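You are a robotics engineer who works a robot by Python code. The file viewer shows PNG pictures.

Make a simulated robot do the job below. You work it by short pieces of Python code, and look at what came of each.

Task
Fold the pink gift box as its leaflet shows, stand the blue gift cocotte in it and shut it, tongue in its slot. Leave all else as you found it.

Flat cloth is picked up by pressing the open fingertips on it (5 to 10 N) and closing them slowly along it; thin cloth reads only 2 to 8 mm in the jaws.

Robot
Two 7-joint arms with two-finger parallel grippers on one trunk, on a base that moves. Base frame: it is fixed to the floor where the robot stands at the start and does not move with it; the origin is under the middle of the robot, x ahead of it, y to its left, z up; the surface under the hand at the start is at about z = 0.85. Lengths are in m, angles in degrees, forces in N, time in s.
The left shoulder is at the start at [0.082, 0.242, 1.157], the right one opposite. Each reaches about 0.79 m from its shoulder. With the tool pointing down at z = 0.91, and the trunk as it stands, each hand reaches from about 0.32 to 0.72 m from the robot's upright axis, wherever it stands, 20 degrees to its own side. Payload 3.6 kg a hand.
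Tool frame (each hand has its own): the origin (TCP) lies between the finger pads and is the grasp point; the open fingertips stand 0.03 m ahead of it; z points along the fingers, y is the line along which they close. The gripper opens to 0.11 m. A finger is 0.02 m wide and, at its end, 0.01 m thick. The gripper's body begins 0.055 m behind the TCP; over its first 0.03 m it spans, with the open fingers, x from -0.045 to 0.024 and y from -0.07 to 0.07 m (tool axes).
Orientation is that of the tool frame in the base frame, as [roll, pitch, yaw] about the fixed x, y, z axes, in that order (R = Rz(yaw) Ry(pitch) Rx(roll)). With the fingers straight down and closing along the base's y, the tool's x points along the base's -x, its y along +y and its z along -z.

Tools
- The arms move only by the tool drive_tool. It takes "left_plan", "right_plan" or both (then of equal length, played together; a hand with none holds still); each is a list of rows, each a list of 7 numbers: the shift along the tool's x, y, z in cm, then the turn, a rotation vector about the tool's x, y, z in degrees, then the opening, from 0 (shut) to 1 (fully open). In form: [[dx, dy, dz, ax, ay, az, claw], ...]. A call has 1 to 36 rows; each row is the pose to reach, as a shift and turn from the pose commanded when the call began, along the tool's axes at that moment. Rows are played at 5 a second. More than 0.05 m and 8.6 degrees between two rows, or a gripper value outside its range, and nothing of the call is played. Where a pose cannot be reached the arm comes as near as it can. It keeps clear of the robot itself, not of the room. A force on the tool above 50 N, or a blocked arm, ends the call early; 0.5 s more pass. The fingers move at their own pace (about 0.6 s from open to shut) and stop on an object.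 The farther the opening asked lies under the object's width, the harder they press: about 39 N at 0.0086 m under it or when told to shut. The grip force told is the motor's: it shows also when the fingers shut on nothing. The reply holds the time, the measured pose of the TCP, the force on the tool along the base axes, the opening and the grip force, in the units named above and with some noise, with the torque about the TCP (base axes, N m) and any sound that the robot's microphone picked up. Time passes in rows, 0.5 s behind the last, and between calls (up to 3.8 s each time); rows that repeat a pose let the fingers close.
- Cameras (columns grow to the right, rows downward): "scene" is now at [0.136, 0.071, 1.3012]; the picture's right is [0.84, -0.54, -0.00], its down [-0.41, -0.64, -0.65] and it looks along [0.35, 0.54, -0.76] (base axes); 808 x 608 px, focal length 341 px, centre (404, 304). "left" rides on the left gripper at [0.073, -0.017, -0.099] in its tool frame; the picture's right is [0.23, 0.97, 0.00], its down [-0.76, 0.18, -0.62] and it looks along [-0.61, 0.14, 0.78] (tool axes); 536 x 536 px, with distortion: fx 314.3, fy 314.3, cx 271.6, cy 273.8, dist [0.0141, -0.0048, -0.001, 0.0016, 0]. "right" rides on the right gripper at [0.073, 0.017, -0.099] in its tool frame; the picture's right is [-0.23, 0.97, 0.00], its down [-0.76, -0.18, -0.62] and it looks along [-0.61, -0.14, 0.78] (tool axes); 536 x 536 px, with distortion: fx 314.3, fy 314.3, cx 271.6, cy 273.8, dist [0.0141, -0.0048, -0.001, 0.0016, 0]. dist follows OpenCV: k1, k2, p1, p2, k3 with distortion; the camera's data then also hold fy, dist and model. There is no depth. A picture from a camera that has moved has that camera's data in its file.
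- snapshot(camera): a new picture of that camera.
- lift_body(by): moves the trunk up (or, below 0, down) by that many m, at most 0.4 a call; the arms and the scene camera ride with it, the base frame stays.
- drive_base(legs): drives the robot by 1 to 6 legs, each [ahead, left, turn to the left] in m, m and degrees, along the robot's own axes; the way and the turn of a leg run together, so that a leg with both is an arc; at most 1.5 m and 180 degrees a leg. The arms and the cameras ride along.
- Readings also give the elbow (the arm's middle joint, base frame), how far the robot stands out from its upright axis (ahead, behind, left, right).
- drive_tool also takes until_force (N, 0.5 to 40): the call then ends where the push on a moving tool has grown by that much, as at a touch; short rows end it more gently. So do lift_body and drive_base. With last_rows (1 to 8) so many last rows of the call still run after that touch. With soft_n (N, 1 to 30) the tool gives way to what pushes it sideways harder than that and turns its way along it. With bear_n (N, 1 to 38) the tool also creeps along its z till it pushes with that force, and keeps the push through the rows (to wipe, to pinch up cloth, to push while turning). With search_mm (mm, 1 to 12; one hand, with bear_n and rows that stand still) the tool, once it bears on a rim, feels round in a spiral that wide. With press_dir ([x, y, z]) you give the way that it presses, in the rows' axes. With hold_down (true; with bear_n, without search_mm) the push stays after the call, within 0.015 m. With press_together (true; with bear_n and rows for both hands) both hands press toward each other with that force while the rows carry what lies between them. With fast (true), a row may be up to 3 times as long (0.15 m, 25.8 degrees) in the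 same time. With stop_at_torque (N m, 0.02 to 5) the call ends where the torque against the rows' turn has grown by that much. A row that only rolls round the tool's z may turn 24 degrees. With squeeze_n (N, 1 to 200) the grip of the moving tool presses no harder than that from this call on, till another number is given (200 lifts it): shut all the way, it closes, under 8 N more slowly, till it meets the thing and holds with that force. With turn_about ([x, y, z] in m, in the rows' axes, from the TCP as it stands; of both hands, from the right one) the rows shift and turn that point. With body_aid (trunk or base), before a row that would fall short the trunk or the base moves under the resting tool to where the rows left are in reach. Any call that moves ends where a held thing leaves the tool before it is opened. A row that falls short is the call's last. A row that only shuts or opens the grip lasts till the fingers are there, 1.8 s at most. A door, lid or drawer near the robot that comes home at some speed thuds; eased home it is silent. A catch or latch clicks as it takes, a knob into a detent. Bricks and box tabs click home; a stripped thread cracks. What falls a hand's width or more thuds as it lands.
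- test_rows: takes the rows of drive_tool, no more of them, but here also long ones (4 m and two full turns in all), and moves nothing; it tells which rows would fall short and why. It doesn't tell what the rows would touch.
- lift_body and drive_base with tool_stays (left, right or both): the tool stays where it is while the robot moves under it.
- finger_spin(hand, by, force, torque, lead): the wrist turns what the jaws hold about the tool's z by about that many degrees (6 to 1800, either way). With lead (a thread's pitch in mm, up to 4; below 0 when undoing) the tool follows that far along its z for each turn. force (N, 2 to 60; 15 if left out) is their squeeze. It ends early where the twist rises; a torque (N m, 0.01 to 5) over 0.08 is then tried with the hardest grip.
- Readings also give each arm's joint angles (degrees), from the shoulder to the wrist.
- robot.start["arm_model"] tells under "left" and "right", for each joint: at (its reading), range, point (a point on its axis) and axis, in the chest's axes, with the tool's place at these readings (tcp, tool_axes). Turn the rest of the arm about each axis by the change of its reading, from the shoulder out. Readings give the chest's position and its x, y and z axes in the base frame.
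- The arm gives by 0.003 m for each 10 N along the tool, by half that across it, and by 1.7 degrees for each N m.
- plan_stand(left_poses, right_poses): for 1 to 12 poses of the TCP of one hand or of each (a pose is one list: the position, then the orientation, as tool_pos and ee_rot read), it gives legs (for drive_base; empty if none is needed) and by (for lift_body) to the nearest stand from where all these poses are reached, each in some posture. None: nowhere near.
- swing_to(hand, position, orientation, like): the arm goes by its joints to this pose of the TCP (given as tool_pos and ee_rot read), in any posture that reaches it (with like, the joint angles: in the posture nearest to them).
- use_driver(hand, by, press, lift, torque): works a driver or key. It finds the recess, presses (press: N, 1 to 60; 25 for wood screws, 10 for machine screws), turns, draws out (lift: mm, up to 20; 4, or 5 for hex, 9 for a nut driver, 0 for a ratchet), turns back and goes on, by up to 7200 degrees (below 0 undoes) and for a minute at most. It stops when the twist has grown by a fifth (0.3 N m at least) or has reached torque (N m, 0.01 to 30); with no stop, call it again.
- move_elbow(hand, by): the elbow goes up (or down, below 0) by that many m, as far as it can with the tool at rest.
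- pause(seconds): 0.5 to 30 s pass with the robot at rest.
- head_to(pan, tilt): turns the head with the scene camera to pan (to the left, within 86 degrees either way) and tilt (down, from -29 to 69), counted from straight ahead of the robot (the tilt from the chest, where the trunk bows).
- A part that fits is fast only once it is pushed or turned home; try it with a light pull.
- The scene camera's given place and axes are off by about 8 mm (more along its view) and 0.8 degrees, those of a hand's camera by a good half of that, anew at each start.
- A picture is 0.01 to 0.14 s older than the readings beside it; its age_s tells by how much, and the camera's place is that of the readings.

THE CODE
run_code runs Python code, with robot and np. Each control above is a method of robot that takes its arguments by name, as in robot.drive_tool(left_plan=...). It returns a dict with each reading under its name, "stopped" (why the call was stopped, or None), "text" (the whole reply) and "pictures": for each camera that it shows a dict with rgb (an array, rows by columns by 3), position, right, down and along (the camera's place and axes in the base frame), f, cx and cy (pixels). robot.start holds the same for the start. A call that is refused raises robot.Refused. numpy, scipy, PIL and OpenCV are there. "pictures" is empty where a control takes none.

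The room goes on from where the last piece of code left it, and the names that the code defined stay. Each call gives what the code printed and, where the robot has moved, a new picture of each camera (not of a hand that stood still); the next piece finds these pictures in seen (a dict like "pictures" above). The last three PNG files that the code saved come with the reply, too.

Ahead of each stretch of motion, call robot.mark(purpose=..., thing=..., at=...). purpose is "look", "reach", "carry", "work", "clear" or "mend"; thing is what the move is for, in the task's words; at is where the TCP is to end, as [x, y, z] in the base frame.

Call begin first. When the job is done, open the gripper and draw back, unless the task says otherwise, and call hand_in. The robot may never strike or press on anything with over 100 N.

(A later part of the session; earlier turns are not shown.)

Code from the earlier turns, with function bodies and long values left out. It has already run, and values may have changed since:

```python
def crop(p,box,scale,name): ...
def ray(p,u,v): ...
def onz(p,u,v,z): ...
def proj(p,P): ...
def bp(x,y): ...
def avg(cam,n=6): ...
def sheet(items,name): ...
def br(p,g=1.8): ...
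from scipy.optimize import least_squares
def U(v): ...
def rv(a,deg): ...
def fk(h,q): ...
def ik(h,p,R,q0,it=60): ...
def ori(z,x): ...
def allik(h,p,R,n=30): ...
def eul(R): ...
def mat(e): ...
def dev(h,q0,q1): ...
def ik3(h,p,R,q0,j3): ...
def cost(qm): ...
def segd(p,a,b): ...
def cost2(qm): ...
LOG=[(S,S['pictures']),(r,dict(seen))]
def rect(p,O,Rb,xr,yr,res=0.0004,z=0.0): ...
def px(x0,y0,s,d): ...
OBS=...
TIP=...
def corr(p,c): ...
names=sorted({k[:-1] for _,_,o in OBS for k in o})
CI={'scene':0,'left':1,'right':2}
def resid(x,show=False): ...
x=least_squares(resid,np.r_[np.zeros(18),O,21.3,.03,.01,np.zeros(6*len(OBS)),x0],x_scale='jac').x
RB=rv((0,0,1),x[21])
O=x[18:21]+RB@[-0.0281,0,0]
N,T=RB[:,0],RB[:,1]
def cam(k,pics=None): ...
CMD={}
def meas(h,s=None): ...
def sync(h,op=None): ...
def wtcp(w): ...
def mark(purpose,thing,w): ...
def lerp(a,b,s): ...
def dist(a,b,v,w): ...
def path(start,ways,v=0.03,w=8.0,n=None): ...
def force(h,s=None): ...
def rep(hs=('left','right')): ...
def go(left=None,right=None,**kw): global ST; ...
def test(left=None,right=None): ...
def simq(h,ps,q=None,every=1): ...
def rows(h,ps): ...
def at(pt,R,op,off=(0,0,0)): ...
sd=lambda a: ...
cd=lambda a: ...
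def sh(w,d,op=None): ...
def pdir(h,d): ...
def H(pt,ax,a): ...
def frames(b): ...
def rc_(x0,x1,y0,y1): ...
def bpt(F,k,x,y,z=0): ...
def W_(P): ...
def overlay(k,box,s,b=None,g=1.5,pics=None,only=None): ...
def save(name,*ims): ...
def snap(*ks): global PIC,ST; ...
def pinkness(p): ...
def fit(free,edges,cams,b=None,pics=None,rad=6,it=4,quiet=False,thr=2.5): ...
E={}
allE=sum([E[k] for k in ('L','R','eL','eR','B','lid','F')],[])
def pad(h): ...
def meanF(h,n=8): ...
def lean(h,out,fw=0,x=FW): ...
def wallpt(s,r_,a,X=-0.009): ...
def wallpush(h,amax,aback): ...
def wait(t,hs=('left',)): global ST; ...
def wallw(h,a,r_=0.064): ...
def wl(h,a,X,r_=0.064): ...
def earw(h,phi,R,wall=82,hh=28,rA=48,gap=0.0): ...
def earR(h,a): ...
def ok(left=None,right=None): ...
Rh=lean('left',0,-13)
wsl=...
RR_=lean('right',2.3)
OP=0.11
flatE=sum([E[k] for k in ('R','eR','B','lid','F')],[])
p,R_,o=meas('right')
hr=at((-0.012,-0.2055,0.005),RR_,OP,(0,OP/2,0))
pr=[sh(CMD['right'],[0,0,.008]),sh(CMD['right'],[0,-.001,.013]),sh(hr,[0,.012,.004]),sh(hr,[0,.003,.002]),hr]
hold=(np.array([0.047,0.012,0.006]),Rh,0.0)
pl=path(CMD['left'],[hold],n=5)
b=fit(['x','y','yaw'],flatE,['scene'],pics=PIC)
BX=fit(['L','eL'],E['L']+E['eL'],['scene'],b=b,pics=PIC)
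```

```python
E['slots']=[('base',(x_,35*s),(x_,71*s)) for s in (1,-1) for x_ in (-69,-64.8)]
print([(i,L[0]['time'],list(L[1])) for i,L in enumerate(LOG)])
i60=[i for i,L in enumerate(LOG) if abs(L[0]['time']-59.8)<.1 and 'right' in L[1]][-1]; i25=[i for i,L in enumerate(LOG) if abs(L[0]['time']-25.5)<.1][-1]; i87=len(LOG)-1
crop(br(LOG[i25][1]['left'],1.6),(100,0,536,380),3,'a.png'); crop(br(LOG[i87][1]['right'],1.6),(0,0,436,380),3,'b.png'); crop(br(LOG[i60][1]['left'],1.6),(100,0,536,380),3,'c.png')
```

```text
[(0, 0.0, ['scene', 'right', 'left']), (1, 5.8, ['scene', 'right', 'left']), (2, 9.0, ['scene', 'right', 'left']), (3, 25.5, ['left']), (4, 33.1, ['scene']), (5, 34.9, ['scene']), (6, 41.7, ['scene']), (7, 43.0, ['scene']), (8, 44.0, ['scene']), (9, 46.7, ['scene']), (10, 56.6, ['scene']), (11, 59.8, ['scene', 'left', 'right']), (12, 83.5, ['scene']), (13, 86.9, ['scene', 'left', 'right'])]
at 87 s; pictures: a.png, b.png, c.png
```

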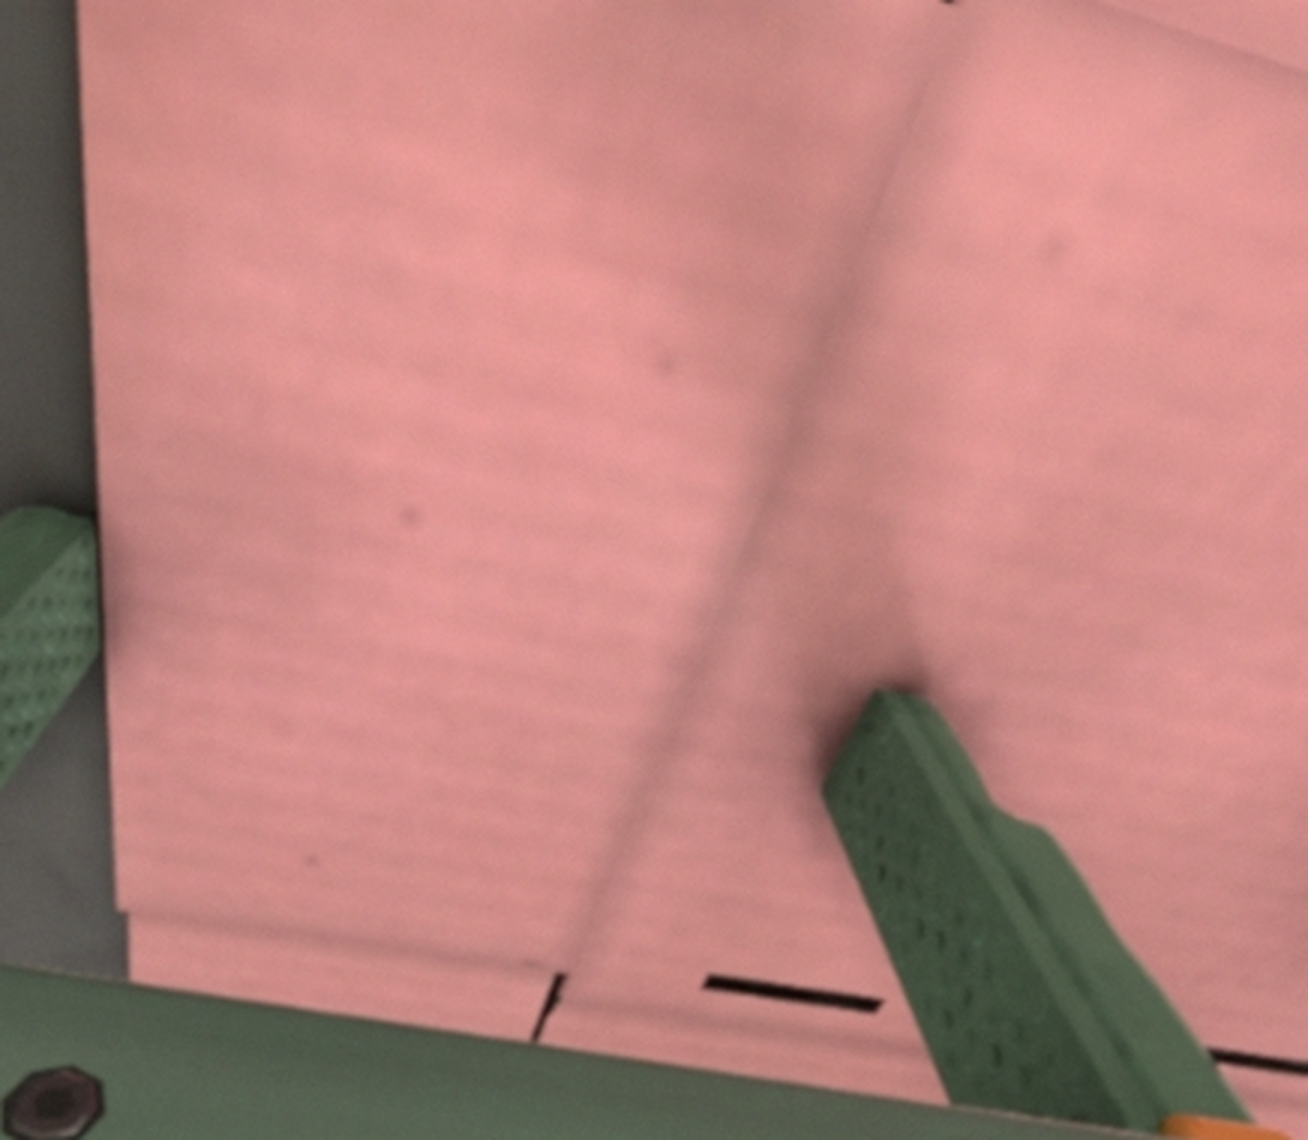

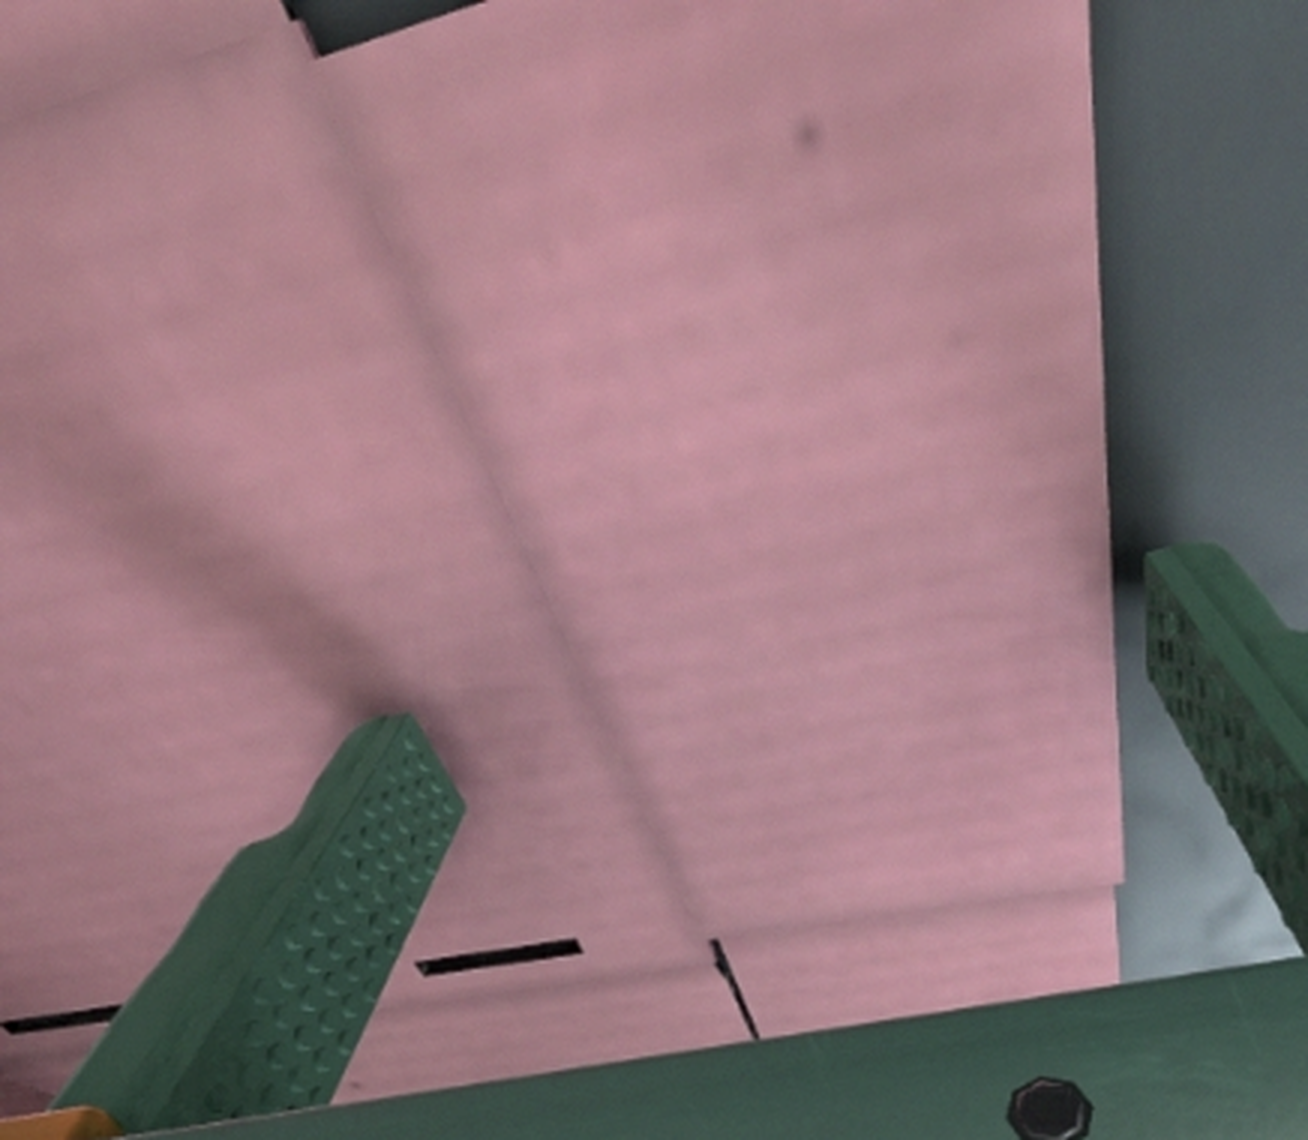

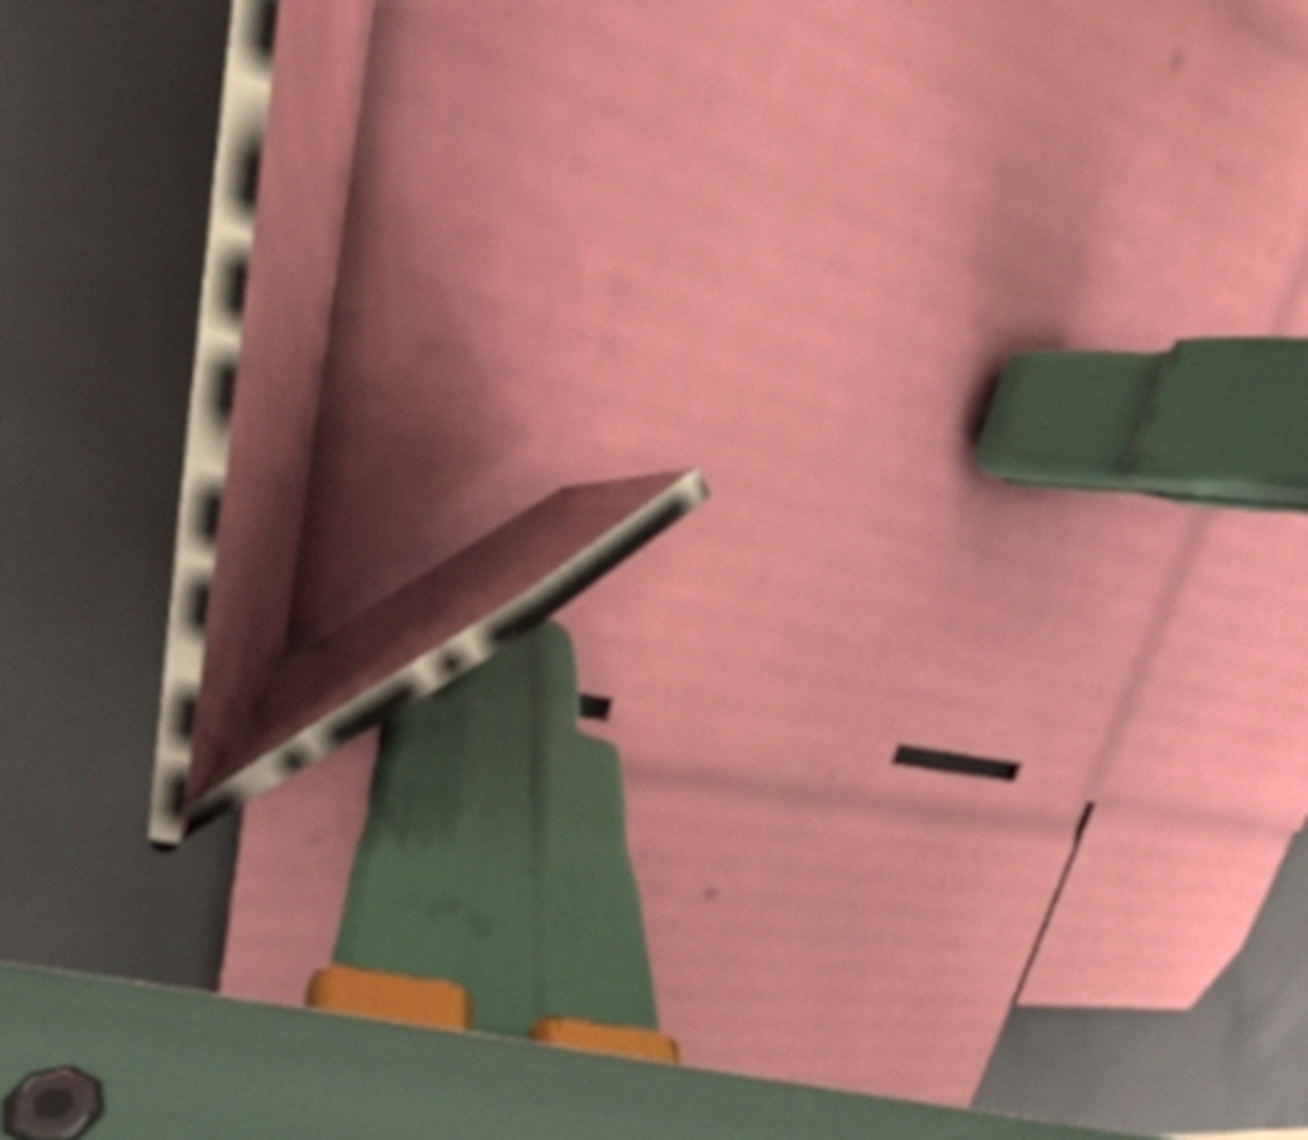

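```python
OBS2=[(c,L,o,(0,0,0),L is not LOG[2]) for c,L,o in OBS]+[
('left',LOG[i25],px(100,0,3,{'wfL':(117,911),'gL':(561,974),'soL':(706,981),'siL':(881,1006)}),(0,-0.1,0),False),
('left',LOG[i60],px(100,0,3,{'siL':(610,709),'siR':(896,753),'soR':(1017,772),'gR':(1091,802),'wfR':(1301,832),'e1R':(1015,1004),'e2R':(1190,1010),'e3R':(1243,946)}),(0.1,-0.8,0.1),False),
('right',LOG[i87],px(0,0,3,{'nR':(319,58),'wfR':(1125,883),'gR':(714,939),'soR':(580,946),'siR':(418,968),'soL':(4,1029)}),(-1.5,-21.4,0.4),False)]
xp=x[24+6*len(OBS):].reshape(-1,3)+[0.0281,0,0]; nO=len(OBS2)
def resid2(v,show=False):
    c=v[:18].reshape(3,6); Ob=v[18:21]; Rb=rv((0,0,1),v[21]); tipz,tipx=v[22:24]; od=v[24:27]; pv=v[27:27+6*nO].reshape(-1,6); P=v[27+6*nO:].reshape(-1,3)
    out=[c[0,:3]/0.01,c[0,3:]/0.012,c[1:,:3].ravel()/0.006,c[1:,3:].ravel()/0.008,[(tipz-.03)/.0007,(tipx-.01)/.001,(P[names.index('wb'),0]+P[names.index('wf'),0])/1e-4],od/[3,3,.3],pv[:,:3].ravel()/.0004,pv[:,3:].ravel()/.0012,[P[i,2]/(0.01 if n in('i','to','ti') else 0.0003) for i,n in enumerate(names)]]
    for j,(cm,L,o,d,pre) in enumerate(OBS2):
        p=corr(L[1][cm],c[CI[cm]]+pv[j]); d=od if pre else d; Rz=rv((0,0,1),d[2])
        Pw=np.array([Ob+Rb@(Rz@(P[names.index(k[:-1])]*[1,1 if k[-1]=='L' else -1,1])+[d[0]/1e3,d[1]/1e3,0]) for k in o])
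        e=proj(p,Pw)-np.array(list(o.values())); out.append(e.ravel()/0.5)
        if show: print(cm,np.sqrt((e**2).mean()).round(2),(pv[j]*1000).round(1))
    for h in TIP:
        L=LOG[2]; p=corr(L[1][h],c[CI[h]]); Rt=mat(L[0][h+'_ee_rot'])
        Pw=np.array([L[0][h+'_tool_pos']+Rt@[tipx*a,.055*b_,tipz] for a,b_ in TIP[h]])
        e=proj(p,Pw)-np.array(list(TIP[h].values())); out.append(e.ravel()/1.0)
        if show: print(h,e.round(1).tolist())
    return np.concatenate(out)
v=least_squares(resid2,np.r_[x[:18],O,x[21],.03,.01,0,0,0,np.zeros(6*nO),xp.ravel()],x_scale='jac').x; resid2(v,True)
print(v[:18].reshape(3,6),'dO',RB.T@(v[18:21]-O),v[21:27]); print({n:(q*1000).round(1).tolist() for n,q in zip(names,v[27+6*nO:].reshape(-1,3))})
```

```text
scene 0.29 [-0.2 -0.   0.1  0.3 -0.8  0.8]
scene 0.24 [ 0.2  0.  -0.1 -0.3  0.7 -0.8]
right 0.3 [ 0.1 -0.1 -0.5  0.4 -0.3  0.9]
right 0.3 [-0.3  0.2  0.1 -0.5 -0.3 -0.6]
left 0.4 [-0.1 -0.  -0.1  0.3 -0.2 -0.3]
left 0.23 [ 0.2  0.5  0.2 -1.5  0.3  0.7]
left 0.2 [ 0.4 -0.7 -0.   1.   0.7  0.3]
left 0.29 [ 0.1 -0.5 -0.   0.9 -0.2 -0.6]
right 0.28 [-0.5  0.2  0.3 -0.  -0.3 -0.2]
right [[1.0, -0.4], [0.7, 0.9], [0.5, 0.3], [-0.1, -1.5]]
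left [[-0.6, 0.1], [-0.3, 0.8], [0.1, 0.1], [-0.4, 0.6]]
[[ 0.0115  0.0017 -0.0164 -0.0019 -0.0067  0.0011]
 [ 0.0042  0.0021  0.0122  0.001  -0.0022 -0.0039]
 [ 0.0057 -0.0008  0.0039  0.0061  0.0079 -0.0016]] dO [-0.0006 -0.0008 -0.0017] [21.3162  0.0305  0.0094 -0.3257  1.0743 -0.0317]
{'b': [160.7, 95.7, 0.0], 'e1': [-126.7, 100.7, 0.0], 'e2': [-126.6, 168.3, 0.1], 'e3': [-106.5, 178.5, 0.1], 'f': [-161.7, 98.3, 0.2], 'g': [-71.6, 98.8, -0.5], 'i': [-252.9, 91.2, -1.0], 'lid': [306.2, 96.6, 0.0], 'n': [71.5, 97.5, -0.2], 'si': [-67.1, 35.0, 0.1], 'sl': [-166.2, 29.6, -0.0], 'so': [-67.2, 71.3, 0.1], 't0': [308.4, 28.9, -0.0], 't1': [336.2, 15.0, 0.0], 'ti': [-256.5, 37.4, 1.4], 'to': [-257.1, 68.5, 4.0], 'wb': [71.4, 179.7, -0.0], 'wf': [-71.4, 179.8, 0.0]}
at 87 s; pictures: none, as the robot has not moved
```

```python
v=least_squares(lambda v:np.r_[resid2(v),(v[20]-O[2])/0.0002,(T@(v[18:21]-O))/0.0004],v,x_scale='jac').x
print(v[:18].reshape(3,6),'dO',RB.T@(v[18:21]-O),v[21:27])
CAL={k:v[6*i:6*i+6].copy() for k,i in CI.items()}; CAL['scene']=CAL['scene']+v[33:39]
BX=fit(['x','y','yaw'],flatE,['scene'],pics=PIC); b=fit(['x','y','yaw'],E['R']+E['slots'],['right'],pics=PIC)
ye=-0.1793+(BX['y']+b['y'])/2000; print(ye)
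RR_=rv((0,0,1),0.4)@lean('right',2.5)
pp=[(-0.013,ye-0.0045,0.002),(-0.013,ye-0.004,-0.0015),(-0.013,ye-0.003,-0.003),(-0.013,ye,-0.0034),(-0.013,ye+0.003,-0.0034),(-0.013,ye+0.003,-0.0034)]
pr=[at(q,RR_,OP,(0,OP/2,0)) for q in pp]
mark('reach','pink gift box: right side wall edge',pr[-1])
go(right=pr); print(pad('right'))
snap('right'); crop(br(PIC['right'],1.7),(320,140,460,260),8,'a.png')
```

```text
[[ 0.0113  0.0008 -0.0171 -0.0018 -0.0066  0.0012]
 [ 0.0042  0.0027  0.0111  0.0004 -0.002  -0.0039]
 [ 0.0056 -0.      0.0029  0.006   0.0083 -0.0013]] dO [-0.0006 -0.0005 -0.0001] [21.3157  0.0295  0.0094 -0.2773  0.8177 -0.0337]
['scene'] {'x': -2.8, 'y': -22.1, 'yaw': 0.6} n 131 med 0.25
['right'] {'x': -1.9, 'y': -23.8, 'yaw': 0.5} n 53 med 0.02
-0.20229505263949135
t 88.4 stopped: None ["right joints allow a turn about the tool's z of: [150.0, -220.0]"]
   left tip [46.2 12.7  3.4] z [-0.22  0.   -0.98] op 0.0 F [-2.5  4.7 19.7] M [ 0.11  0.   -0.01] q [  92    3  -96   52 -117  109   14]
   right tip [ -14.3 -147.4    1. ] z [-0.    0.03 -1.  ] op 0.11 F [ 1.5 -6.1  3.2] M [-0.36 -0.07  0.08] q [  94   33  -98  101 -124   94   40]
[-0.014  -0.2023 -0.0006]
at 88 s; pictures: scene, right, a.png
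```

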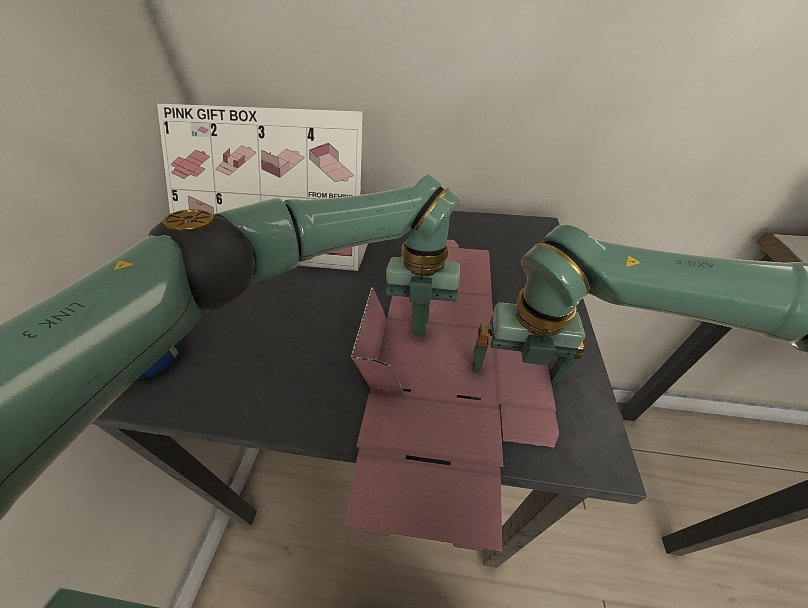

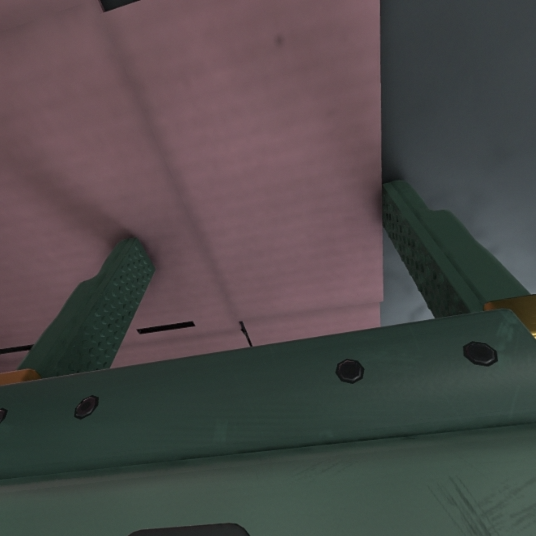

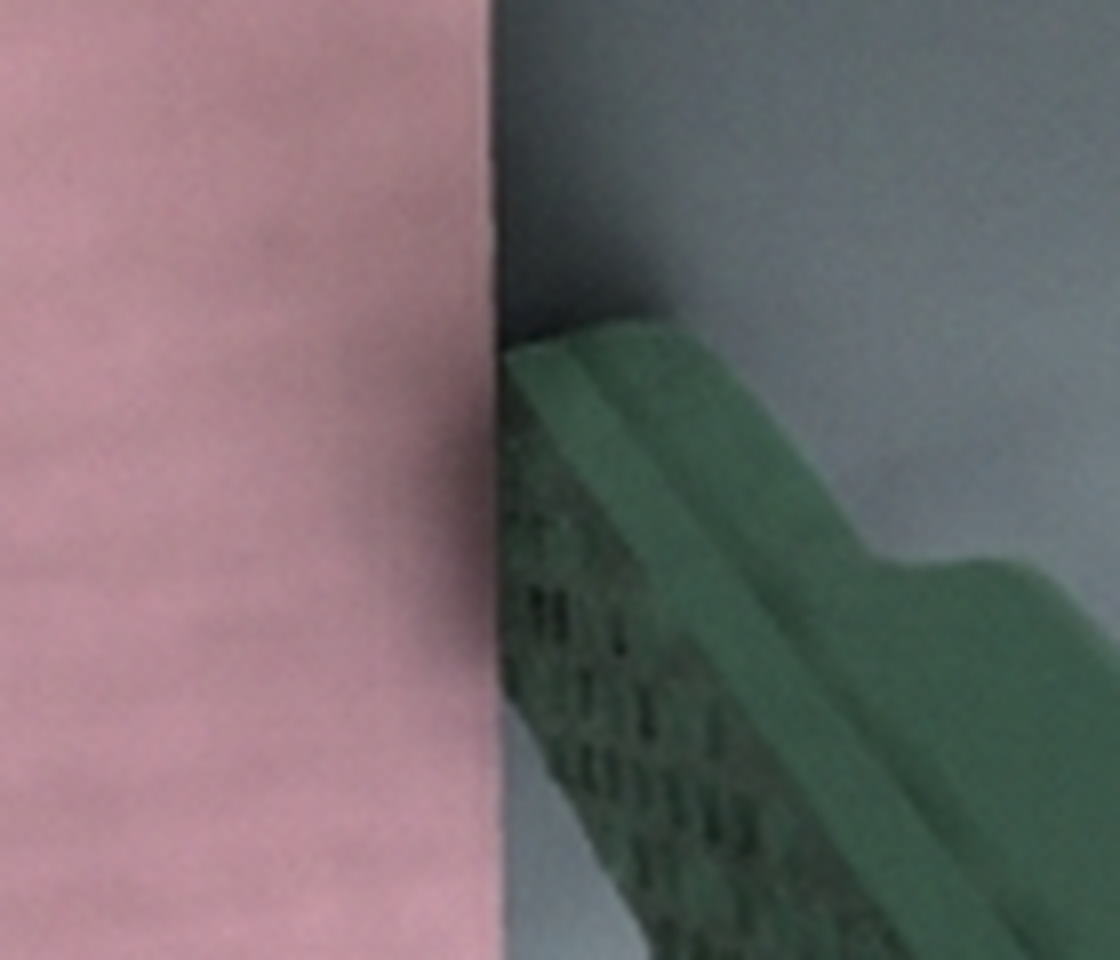

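```python
CAL['scene']=v[:6].copy()
BX=fit(['x','y','yaw'],flatE,['scene']); BXs=dict(BX); BX['y']=-22.6
yh=-0.096-0.0226
pp=[(-0.013,yh-0.0795,-0.002)]+[(-0.013,yh-0.0795*cd(a),-0.0015+0.0796*sd(a)) for a in (2,7,15,24,33,42,50,56)]
pr=[at(q,RR_,OP,(0,OP/2,0)) for q in pp]
mark('work','pink gift box: fold the right side wall up',pr[-1])
go(right=pr); print(pad('right'))
if np.linalg.norm(force('right'))>3:
    pr=[at(wallpt(-1,r_,a,-.011),lean('right',t),o,(0,o/2,0)) for r_,a,t,o in ((.084,52,7,.11),(.093,46,15,.11),(.10,38,23,.11),(.104,30,31,.085),(.105,23,38,.05),(.104,16,45,.015),(.101,11,45,0),(.096,9.5,45,0))]
    go(right=pr)
    snap('scene'); b=fit(['R'],E['R']+E['eR'],['scene'],b={**BXs,'R':23},pics=PIC)
```

```text
['scene'] {'x': -2.6, 'y': -21.4, 'yaw': 0.6} n 134 med 0.25
t 91.3 stopped: None ["right joints allow a turn about the tool's z of: [160.0, -220.0]"]
   left tip [45.9 12.8  3.4] z [-0.22  0.   -0.98] op 0.0 F [-2.1  3.3 20.3] M [ 0.09 -0.02 -0.02] q [  92    3  -96   52 -117  108   14]
   right tip [ -14.3 -109.3   68.1] z [-0.    0.04 -1.  ] op 0.11 F [0.2 0.  0.3] M [-0.02  0.02 -0.06] q [ 101   29  -95  100 -120  100   40]
[-0.014  -0.1642  0.0658]
at 91 s; pictures: scene, right
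```

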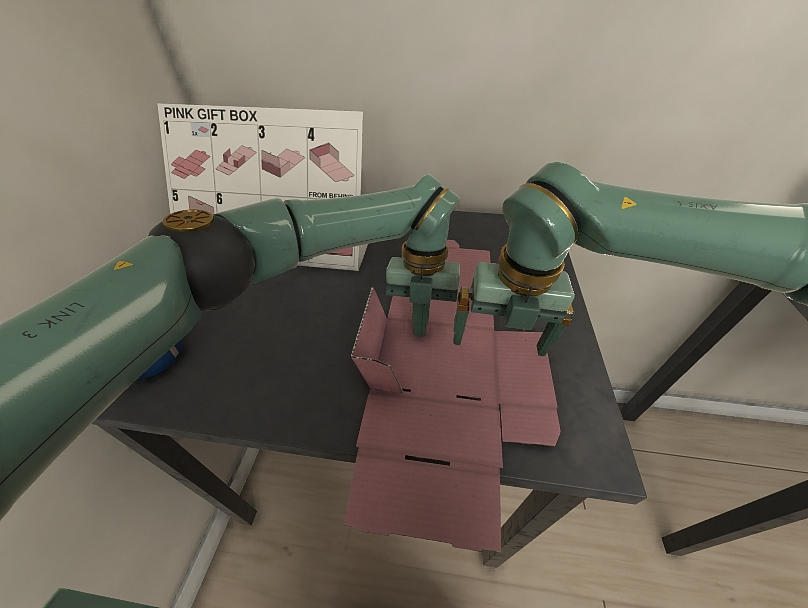

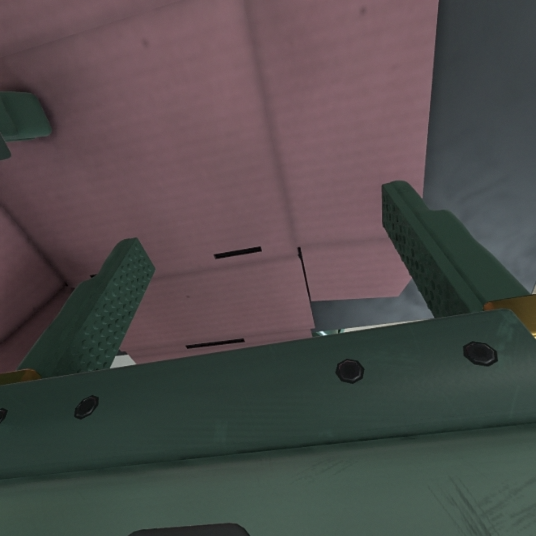

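```python
BXs=fit(['x','y','yaw','R'],flatE,['scene'],b=BXs); b=fit(['x','y','yaw'],E['R']+E['slots']+E['eR'],['right'],b=BXs)
BX=dict(BXs); BX['y']=BXs['y']-1.2; BX['R']=0
Xc=0.01; ye=-0.1793+BX['y']/1000+Xc*sd(BX['yaw']); print(ye)
RR_=rv((0,0,1),BX['yaw'])@lean('right',1.9)
pp=[(Xc,ye-0.0045,0.003),(Xc,ye-0.004,-0.001),(Xc,ye-0.003,-0.004),(Xc,ye,-0.0052),(Xc,ye+0.004,-0.0052),(Xc,ye+0.004,-0.0052)]
pr=[at(q,RR_,OP,(0,OP/2,0)) for q in pp]
pr=path(CMD['right'],[sh(pr[0],[0,0,0.012])],v=0.02)+pr
mark('mend','pink gift box: right side wall edge',pr[-1])
go(right=pr); print(pad('right'))
snap('right'); crop(br(PIC['right'],1.7),(320,140,460,260),8,'a.png')
```

```text
['scene'] {'x': -3.3, 'y': -20.8, 'yaw': 0.3, 'R': 8.1} n 123 med 0.23
['right'] {'x': -1.0, 'y': -21.0, 'yaw': 0.4} n 51 med 0.25
-0.20123244581992994
t 93.5 stopped: None ["right joints allow a turn about the tool's z of: [160.0, -210.0]"]
   left tip [45.8 12.7  3.4] z [-0.22  0.   -0.98] op 0.0 F [-0.7  4.7 19.9] M [ 0.14 -0.03  0.  ] q [  92    3  -96   52 -117  108   14]
   right tip [   9.8 -145.2   -0.2] z [-0.    0.02 -1.  ] op 0.11 F [-2.1 -8.2  7.8] M [-0.27 -0.    0.04] q [  94   31  -98   94 -123   94   36]
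[ 0.01   -0.2001 -0.0015]
at 94 s; pictures: scene, right, a.png
```

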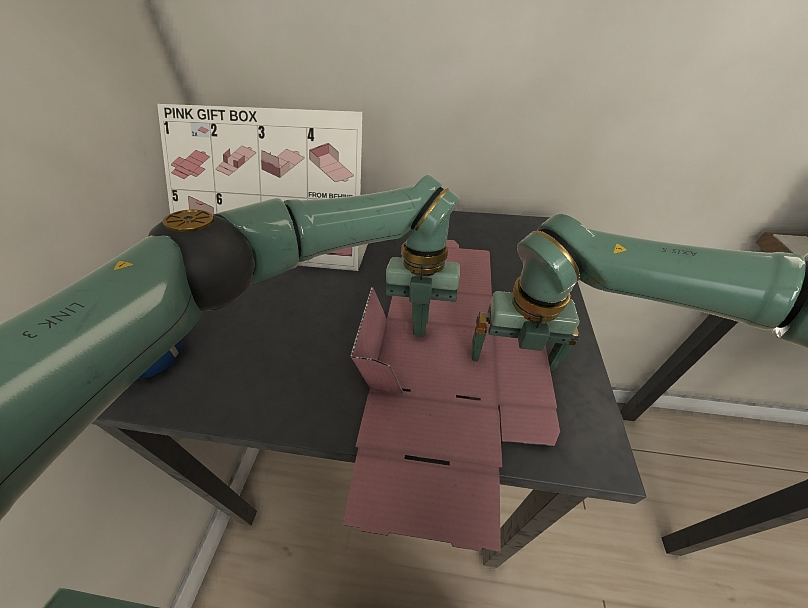

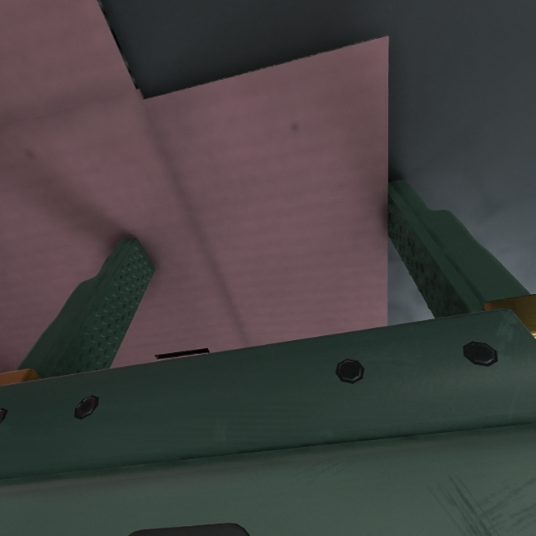

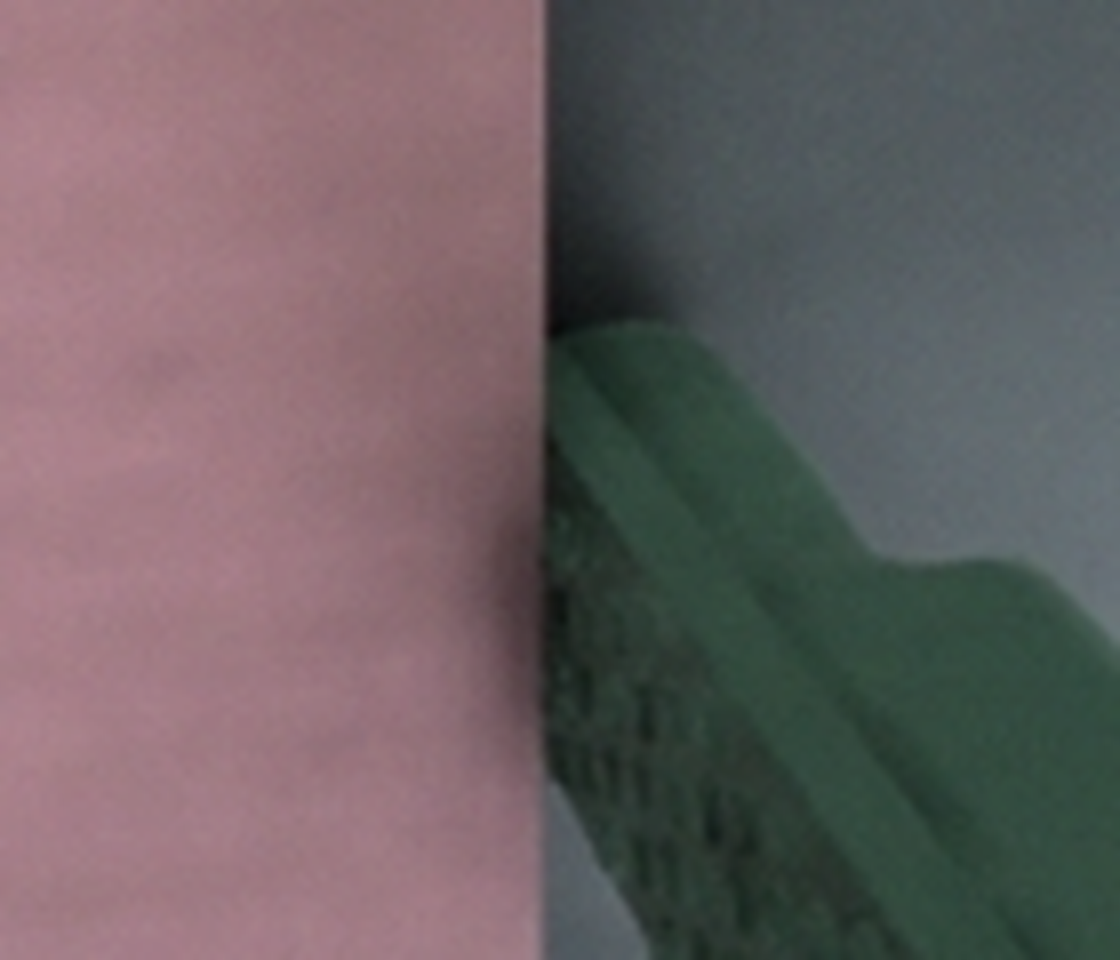

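```python
BX['y']=-21.8
def rw(a,t,o,r_,up): return at(wallpt(-1,r_,a,0.012),lean('right',t),o,(0,o/2,-up))
pr=[rw(8,3,.11,.081,.012),rw(12,8,.11,.081,.012),rw(19,15,.11,.0815,.0125),rw(27,23,.11,.082,.013),rw(36,31,.11,.0825,.015),rw(45,38,.105,.083,.017)]
pr+=[rw(a,45,o,.066,0) for a,o in zip(np.linspace(54,128,9),np.r_[np.linspace(.097,.035,8),.035])]+[rw(134,45,.035,.067,0),rw(138,45,.035,.067,0)]
if ok(right=pr):
    mark('work','pink gift box: fold the right side wall up',pr[-1]); go(right=pr); print(pad('right'))
```

```text
t 97.2 stopped: None ["right joints allow a turn about the tool's z of: [140.0, -200.0]"]
   left tip [46.  13.2  3.4] z [-0.22  0.   -0.98] op 0.0 F [-1.1  4.1 20.6] M [ 0.14 -0.03  0.05] q [  92    3  -96   52 -117  108   14]
   right tip [  9.2 -57.5  56.9] z [ 0.    0.7  -0.71] op 0.035 F [ 0.7 -3.5  3. ] M [-0.1  -0.04 -0.01] q [ 76  39 -74  97 -98  67  30]
[ 0.0091 -0.07    0.0446]
at 97 s; pictures: scene, right
```

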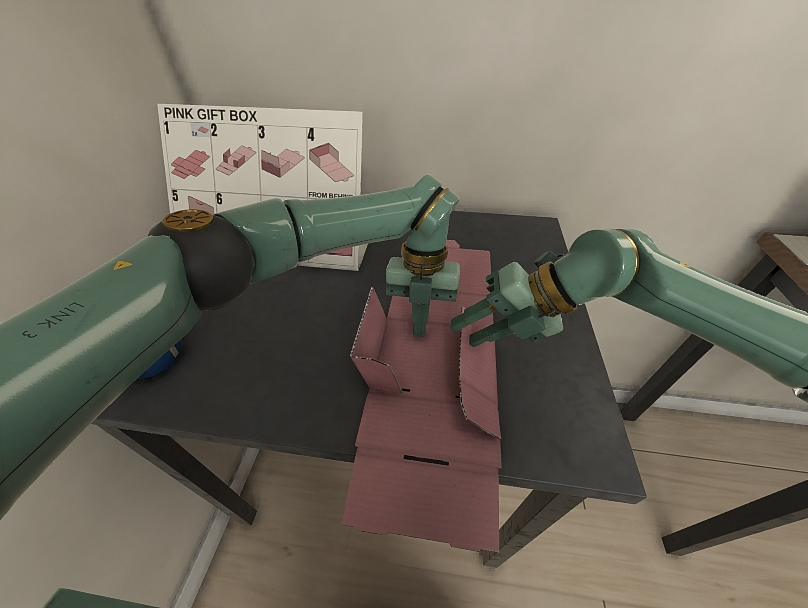

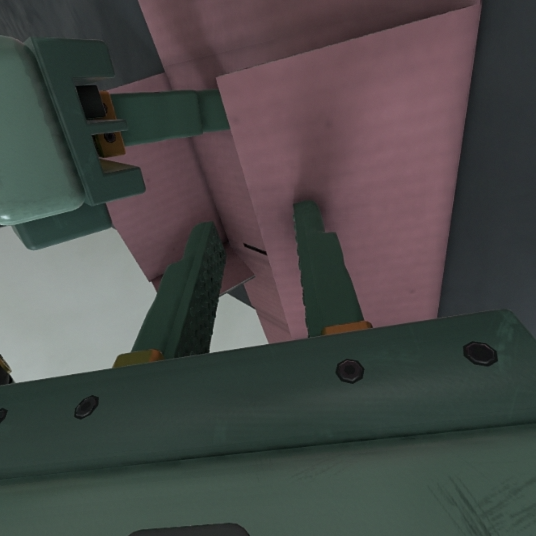

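```python
wait(10.0,('right',))
snap('scene'); BXs=fit(['x','y','yaw'],E['B']+E['lid']+E['F']+E['r2'],['scene'],b=BXs,pics=PIC)
BX.update(x=BXs['x']+1,y=BXs['y']-1,yaw=BXs['yaw'])
R45=lean('right',45)
pr=[rw(a,45,.035,.067,0) for a in (128,116,104,92,82,74)]
w=pr[-1]
pr+=path(w,[sh(w,[-.02,-.025,.004]),(w[0]+[-.05,-.045,-.005],R45,0.02),(np.array([-.09,-.165,.05]),lean('right',38),0),earw('right',0,earR('right',0),wall=78,gap=0.012)],v=0.02)
mark('reach','pink gift box: right ear',pr[-1])
if ok(right=pr):
    go(right=pr); snap('scene'); b=fit(['R','eR'],E['R']+E['eR'],['scene'],b={**BXs,'R':78},pics=PIC)
    fit(['L','eL'],E['L']+E['eL'],['scene'],b=b,pics=PIC)
```

```text
t 107.7 [('right', array([-0.1 , -3.29,  1.6 ]))] []
['scene'] {'x': -2.7, 'y': -20.0, 'yaw': -0.1} n 125 med 0.25
t 111.1 stopped: None ["right joints allow a turn about the tool's z of: [130.0, -220.0]"]
   left tip [45.9 13.   3.4] z [-0.22  0.   -0.98] op 0.0 F [-0.7  3.8 19.4] M [ 0.07 -0.07  0.02] q [  92    3  -96   52 -117  108   14]
   right tip [-131.3 -143.3   21.1] z [ 0.    0.53 -0.85] op 0.0 F [-0.5  0.2 -0.1] M [-0.01 -0.02 -0.03] q [  72   61  -80  131 -116   68   46]
['scene'] {'R': 80.4, 'eR': -0.2} n 68 med 0.5
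['scene'] {'L': 74.0, 'eL': 78.0} n 68 med 0.27
at 111 s; pictures: scene, right
```

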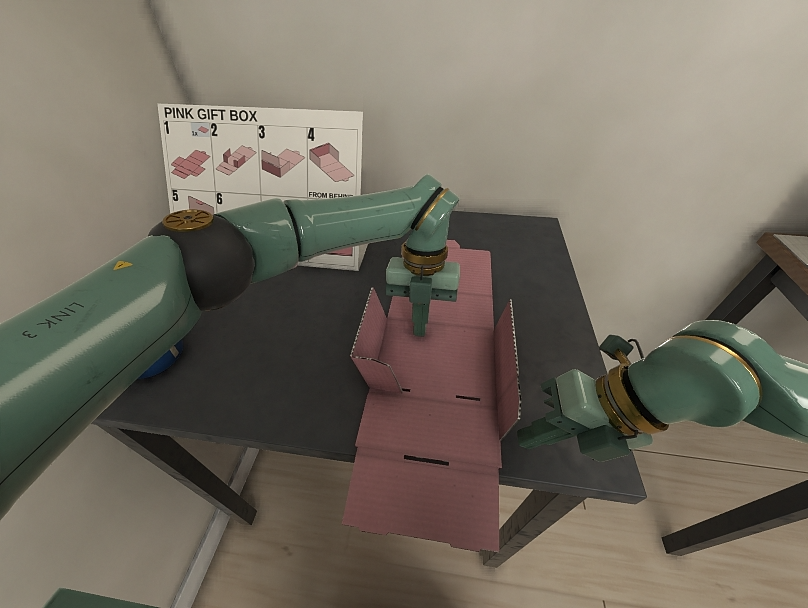

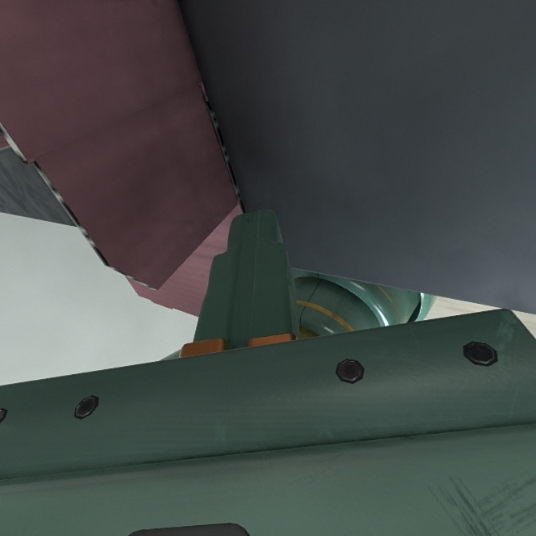

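```python
BX.update(R=80,eR=0); BXs.update(R=80,eR=78)
pr=[earw('right',a,earR('right',a),wall=83) for a in np.linspace(0,139,11)]
if ok(right=pr):
    mark('work','pink gift box: fold the right ear in',pr[-1]); go(right=pr); wait(4.0,('right',))
    snap(); save('a.png',overlay('right',(0,0,536,380),2,b={**BX,'eR':135},pics=PIC))
```

```text
t 113.6 stopped: None ["right joints allow a turn about the tool's z of: [110.0, -300.0]"]
   left tip [46.1 13.   3.4] z [-0.22  0.   -0.98] op 0.0 F [-0.6  1.6 20.6] M [ 0.06 -0.06  0.02] q [  92    3  -95   52 -117  108   14]
   right tip [-61.2 -87.8  30.2] z [ 0.37  0.24 -0.9 ] op 0.0 F [-0.7  0.4  0.5] M [ 0.02  0.06 -0.02] q [  84   38  -90  129 -156   91   69]
t 117.7 [('right', array([-0.49,  0.4 ,  1.  ]))] []
at 118 s; pictures: scene, right, a.png
```

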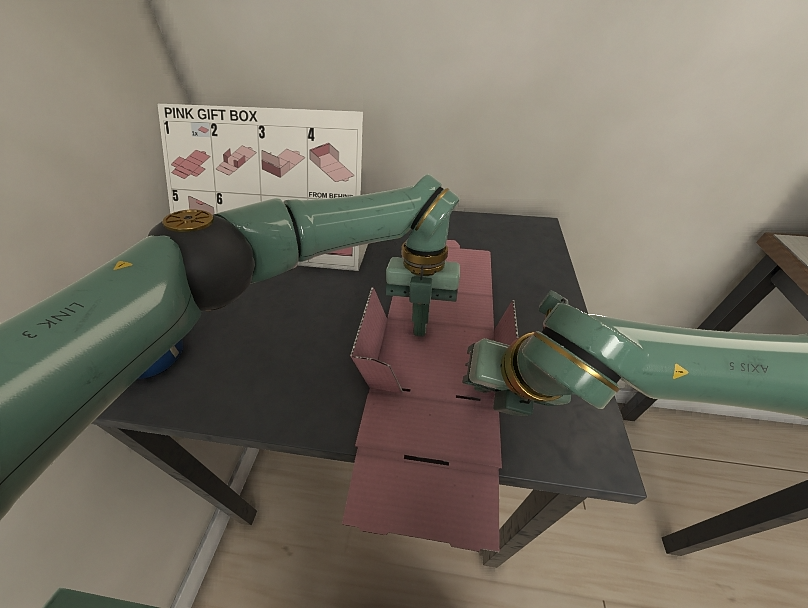

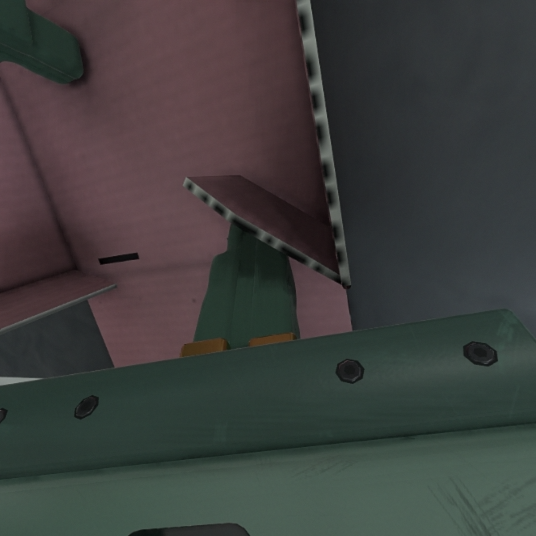

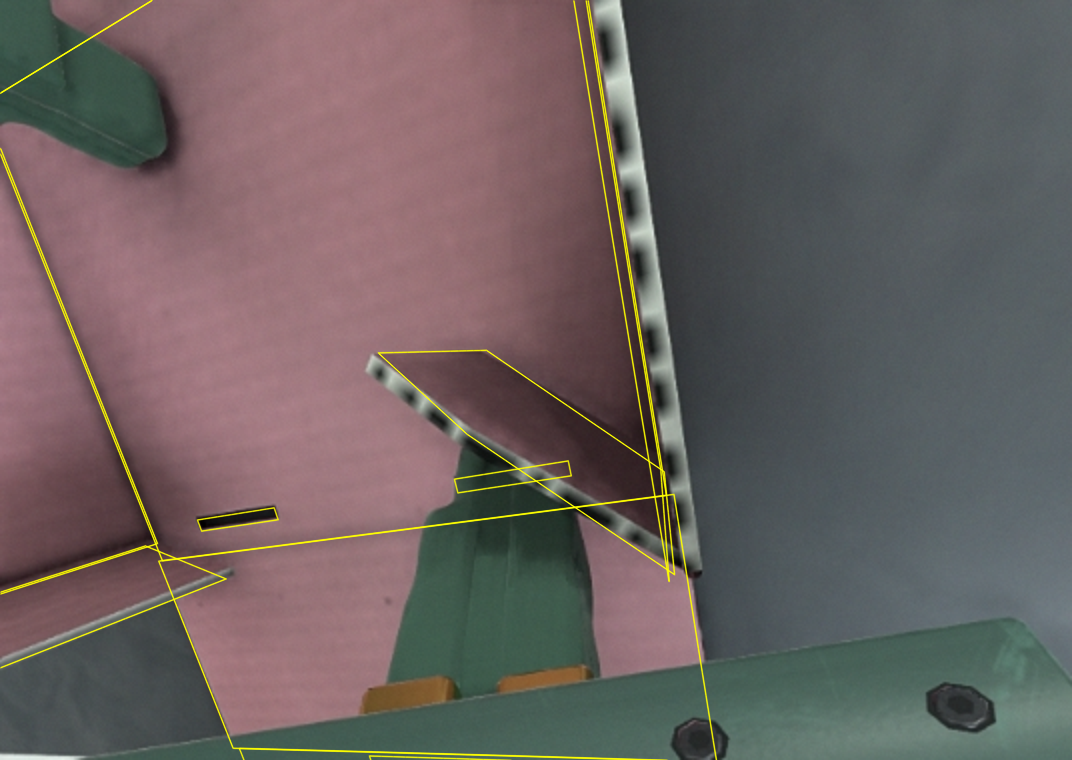

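```python
def Mc(a): return min(a,22+(a-22)*0.3)
def chainpt(a,psi,d,Y,split=0.53):
    F=frames({**BX,'F':a,'r1':psi*split,'r2':psi*(1-split)}); return bpt(F,'r2',-171.3-d,Y,-1.6)
R45=lean('right',45)
def wA(a,d=66): return at(chainpt(a,0.86*Mc(a) if a>0 else 0,d,-91.5),R45,0.0,(0.0094,-0.0135,-0.028))
def wB(a,psi,d,Y,op,ln,fw,corner,split=0.53): return at(chainpt(a,psi,d,Y,split),lean('right',ln,fw),op,(0.0094*corner,-op/2,0))
pre=sh(wA(0),[0,0,-0.006])
ret=[earw('right',a,earR('right',a),wall=82) for a in (115,92,68)]
toPre=path(CMD['right'],ret+[(np.array([-.15,-.115,.03]),lean('right',36,0),0),(np.array([-.215,-.14,.02]),R45,0),sh(pre,[0,-.03,.03]),sh(pre,[0,-.015,.008]),pre],v=0.02)
phA=[wA(a) for a in (0,6,13,20,27,34,41,48)]
phB=[wB(66,30,62,-72,0.03,28,0,1),wB(76,35,63,-66,0.058,17,0,1),wB(84,42,64,-62,0.066,15,0,1),wB(88,55,64,-62,0.066,15,0,1),wB(88,70,64,-62,0.066,15,0,1),wB(88,85,64,-62,0.066,15,0,1)]
phC=[wB(89,110,46,-62,.06,15,-3,-1),wB(90,140,51,-62,.04,15,-6,-1),wB(90,180,58,-62,.037,15,-8,-1,.5)]
q=simq('right',toPre,every=4); q=simq('right',phA+path(phA[-1],phB+phC),q,every=3)
test(right=toPre[1::2]+phA[::2]+phB+phC)
```

```text
0 [-75. -82.  31.] [  86.   39.  -93.  130. -151.   87.   73.] el [-0.17 -0.43  0.25] 
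4 [-142. -110.   30.] [  79.   58.  -88.  134. -120.   62.   58.] el [-0.24 -0.51  0.24] 
8 [-209. -138.   21.] [  64.   74.  -86.  142. -111.   46.   48.] el [-0.32 -0.55  0.24] 
9 [-224. -138.   12.] [  60.   75.  -86.  143. -114.   43.   49.] el [-0.33 -0.55  0.24] ERR 0.006
10 [-239. -134.    1.] [  56.   75.  -86.  143. -120.   42.   52.] el [-0.34 -0.55  0.23] ERR 0.014
11 [-249. -129.  -12.] [  52.   73.  -86.  143. -125.   41.   54.] el [-0.34 -0.55  0.22] ERR 0.013
12 [-249. -118.  -27.] [  48.   70.  -84.  142. -130.   42.   57.] el [-0.33 -0.54  0.2 ] 
13 [-249. -102.  -37.] [  45.   65.  -83.  141. -135.   44.   59.] el [-0.33 -0.53  0.18] 
0 [-249. -102.  -31.] [  44.   65.  -81.  142. -135.   45.   59.] el [-0.33 -0.53  0.18] 
1 [-247. -102.   -8.] [  46.   67.  -78.  143. -133.   49.   59.] el [-0.33 -0.53  0.19] ERR 0.018
2 [-241. -102.   18.] [  49.   68.  -75.  143. -129.   52.   59.] el [-0.32 -0.54  0.2 ] ERR 0.039
3 [-229. -102.   43.] [  53.   68.  -72.  143. -124.   55.   59.] el [-0.31 -0.54  0.21] ERR 0.046
4 [-217. -102.   62.] [  57.   67.  -70.  143. -119.   57.   58.] el [-0.31 -0.53  0.22] ERR 0.041
5 [-203. -102.   78.] [  60.   66.  -68.  143. -114.   60.   57.] el [-0.3  -0.53  0.22] ERR 0.029
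6 [-187. -102.   92.] [  64.   65.  -67.  143. -110.   62.   55.] el [-0.29 -0.53  0.23] ERR 0.010
9 [-125. -106.  136.] [  86.   52.  -71.  132. -110.   86.   53.] el [-0.21 -0.49  0.27] 
12 [ -51. -115.  131.] [ 102.   40.  -86.  113. -111.   96.   44.] el [-0.16 -0.44  0.32] 
15 [ -22. -109.   57.] [  96.   36.  -93.  101. -109.   88.   38.] el [-0.15 -0.42  0.29] 
17 [ -59. -100.   18.] [  92.   36.  -95.  105. -110.   85.   42.] el [-0.15 -0.42  0.27] 
right hand would fall short: row 6, 9, 10, 11, 12 (row 6: joint 4 at its end (1 is at the shoulder); short by 0.037 m and 0.0 degrees; another posture of the arm reaches the last pose; with body_aid the robot looks for a place from which the rows are in reach)
at 118 s; pictures: scene
```

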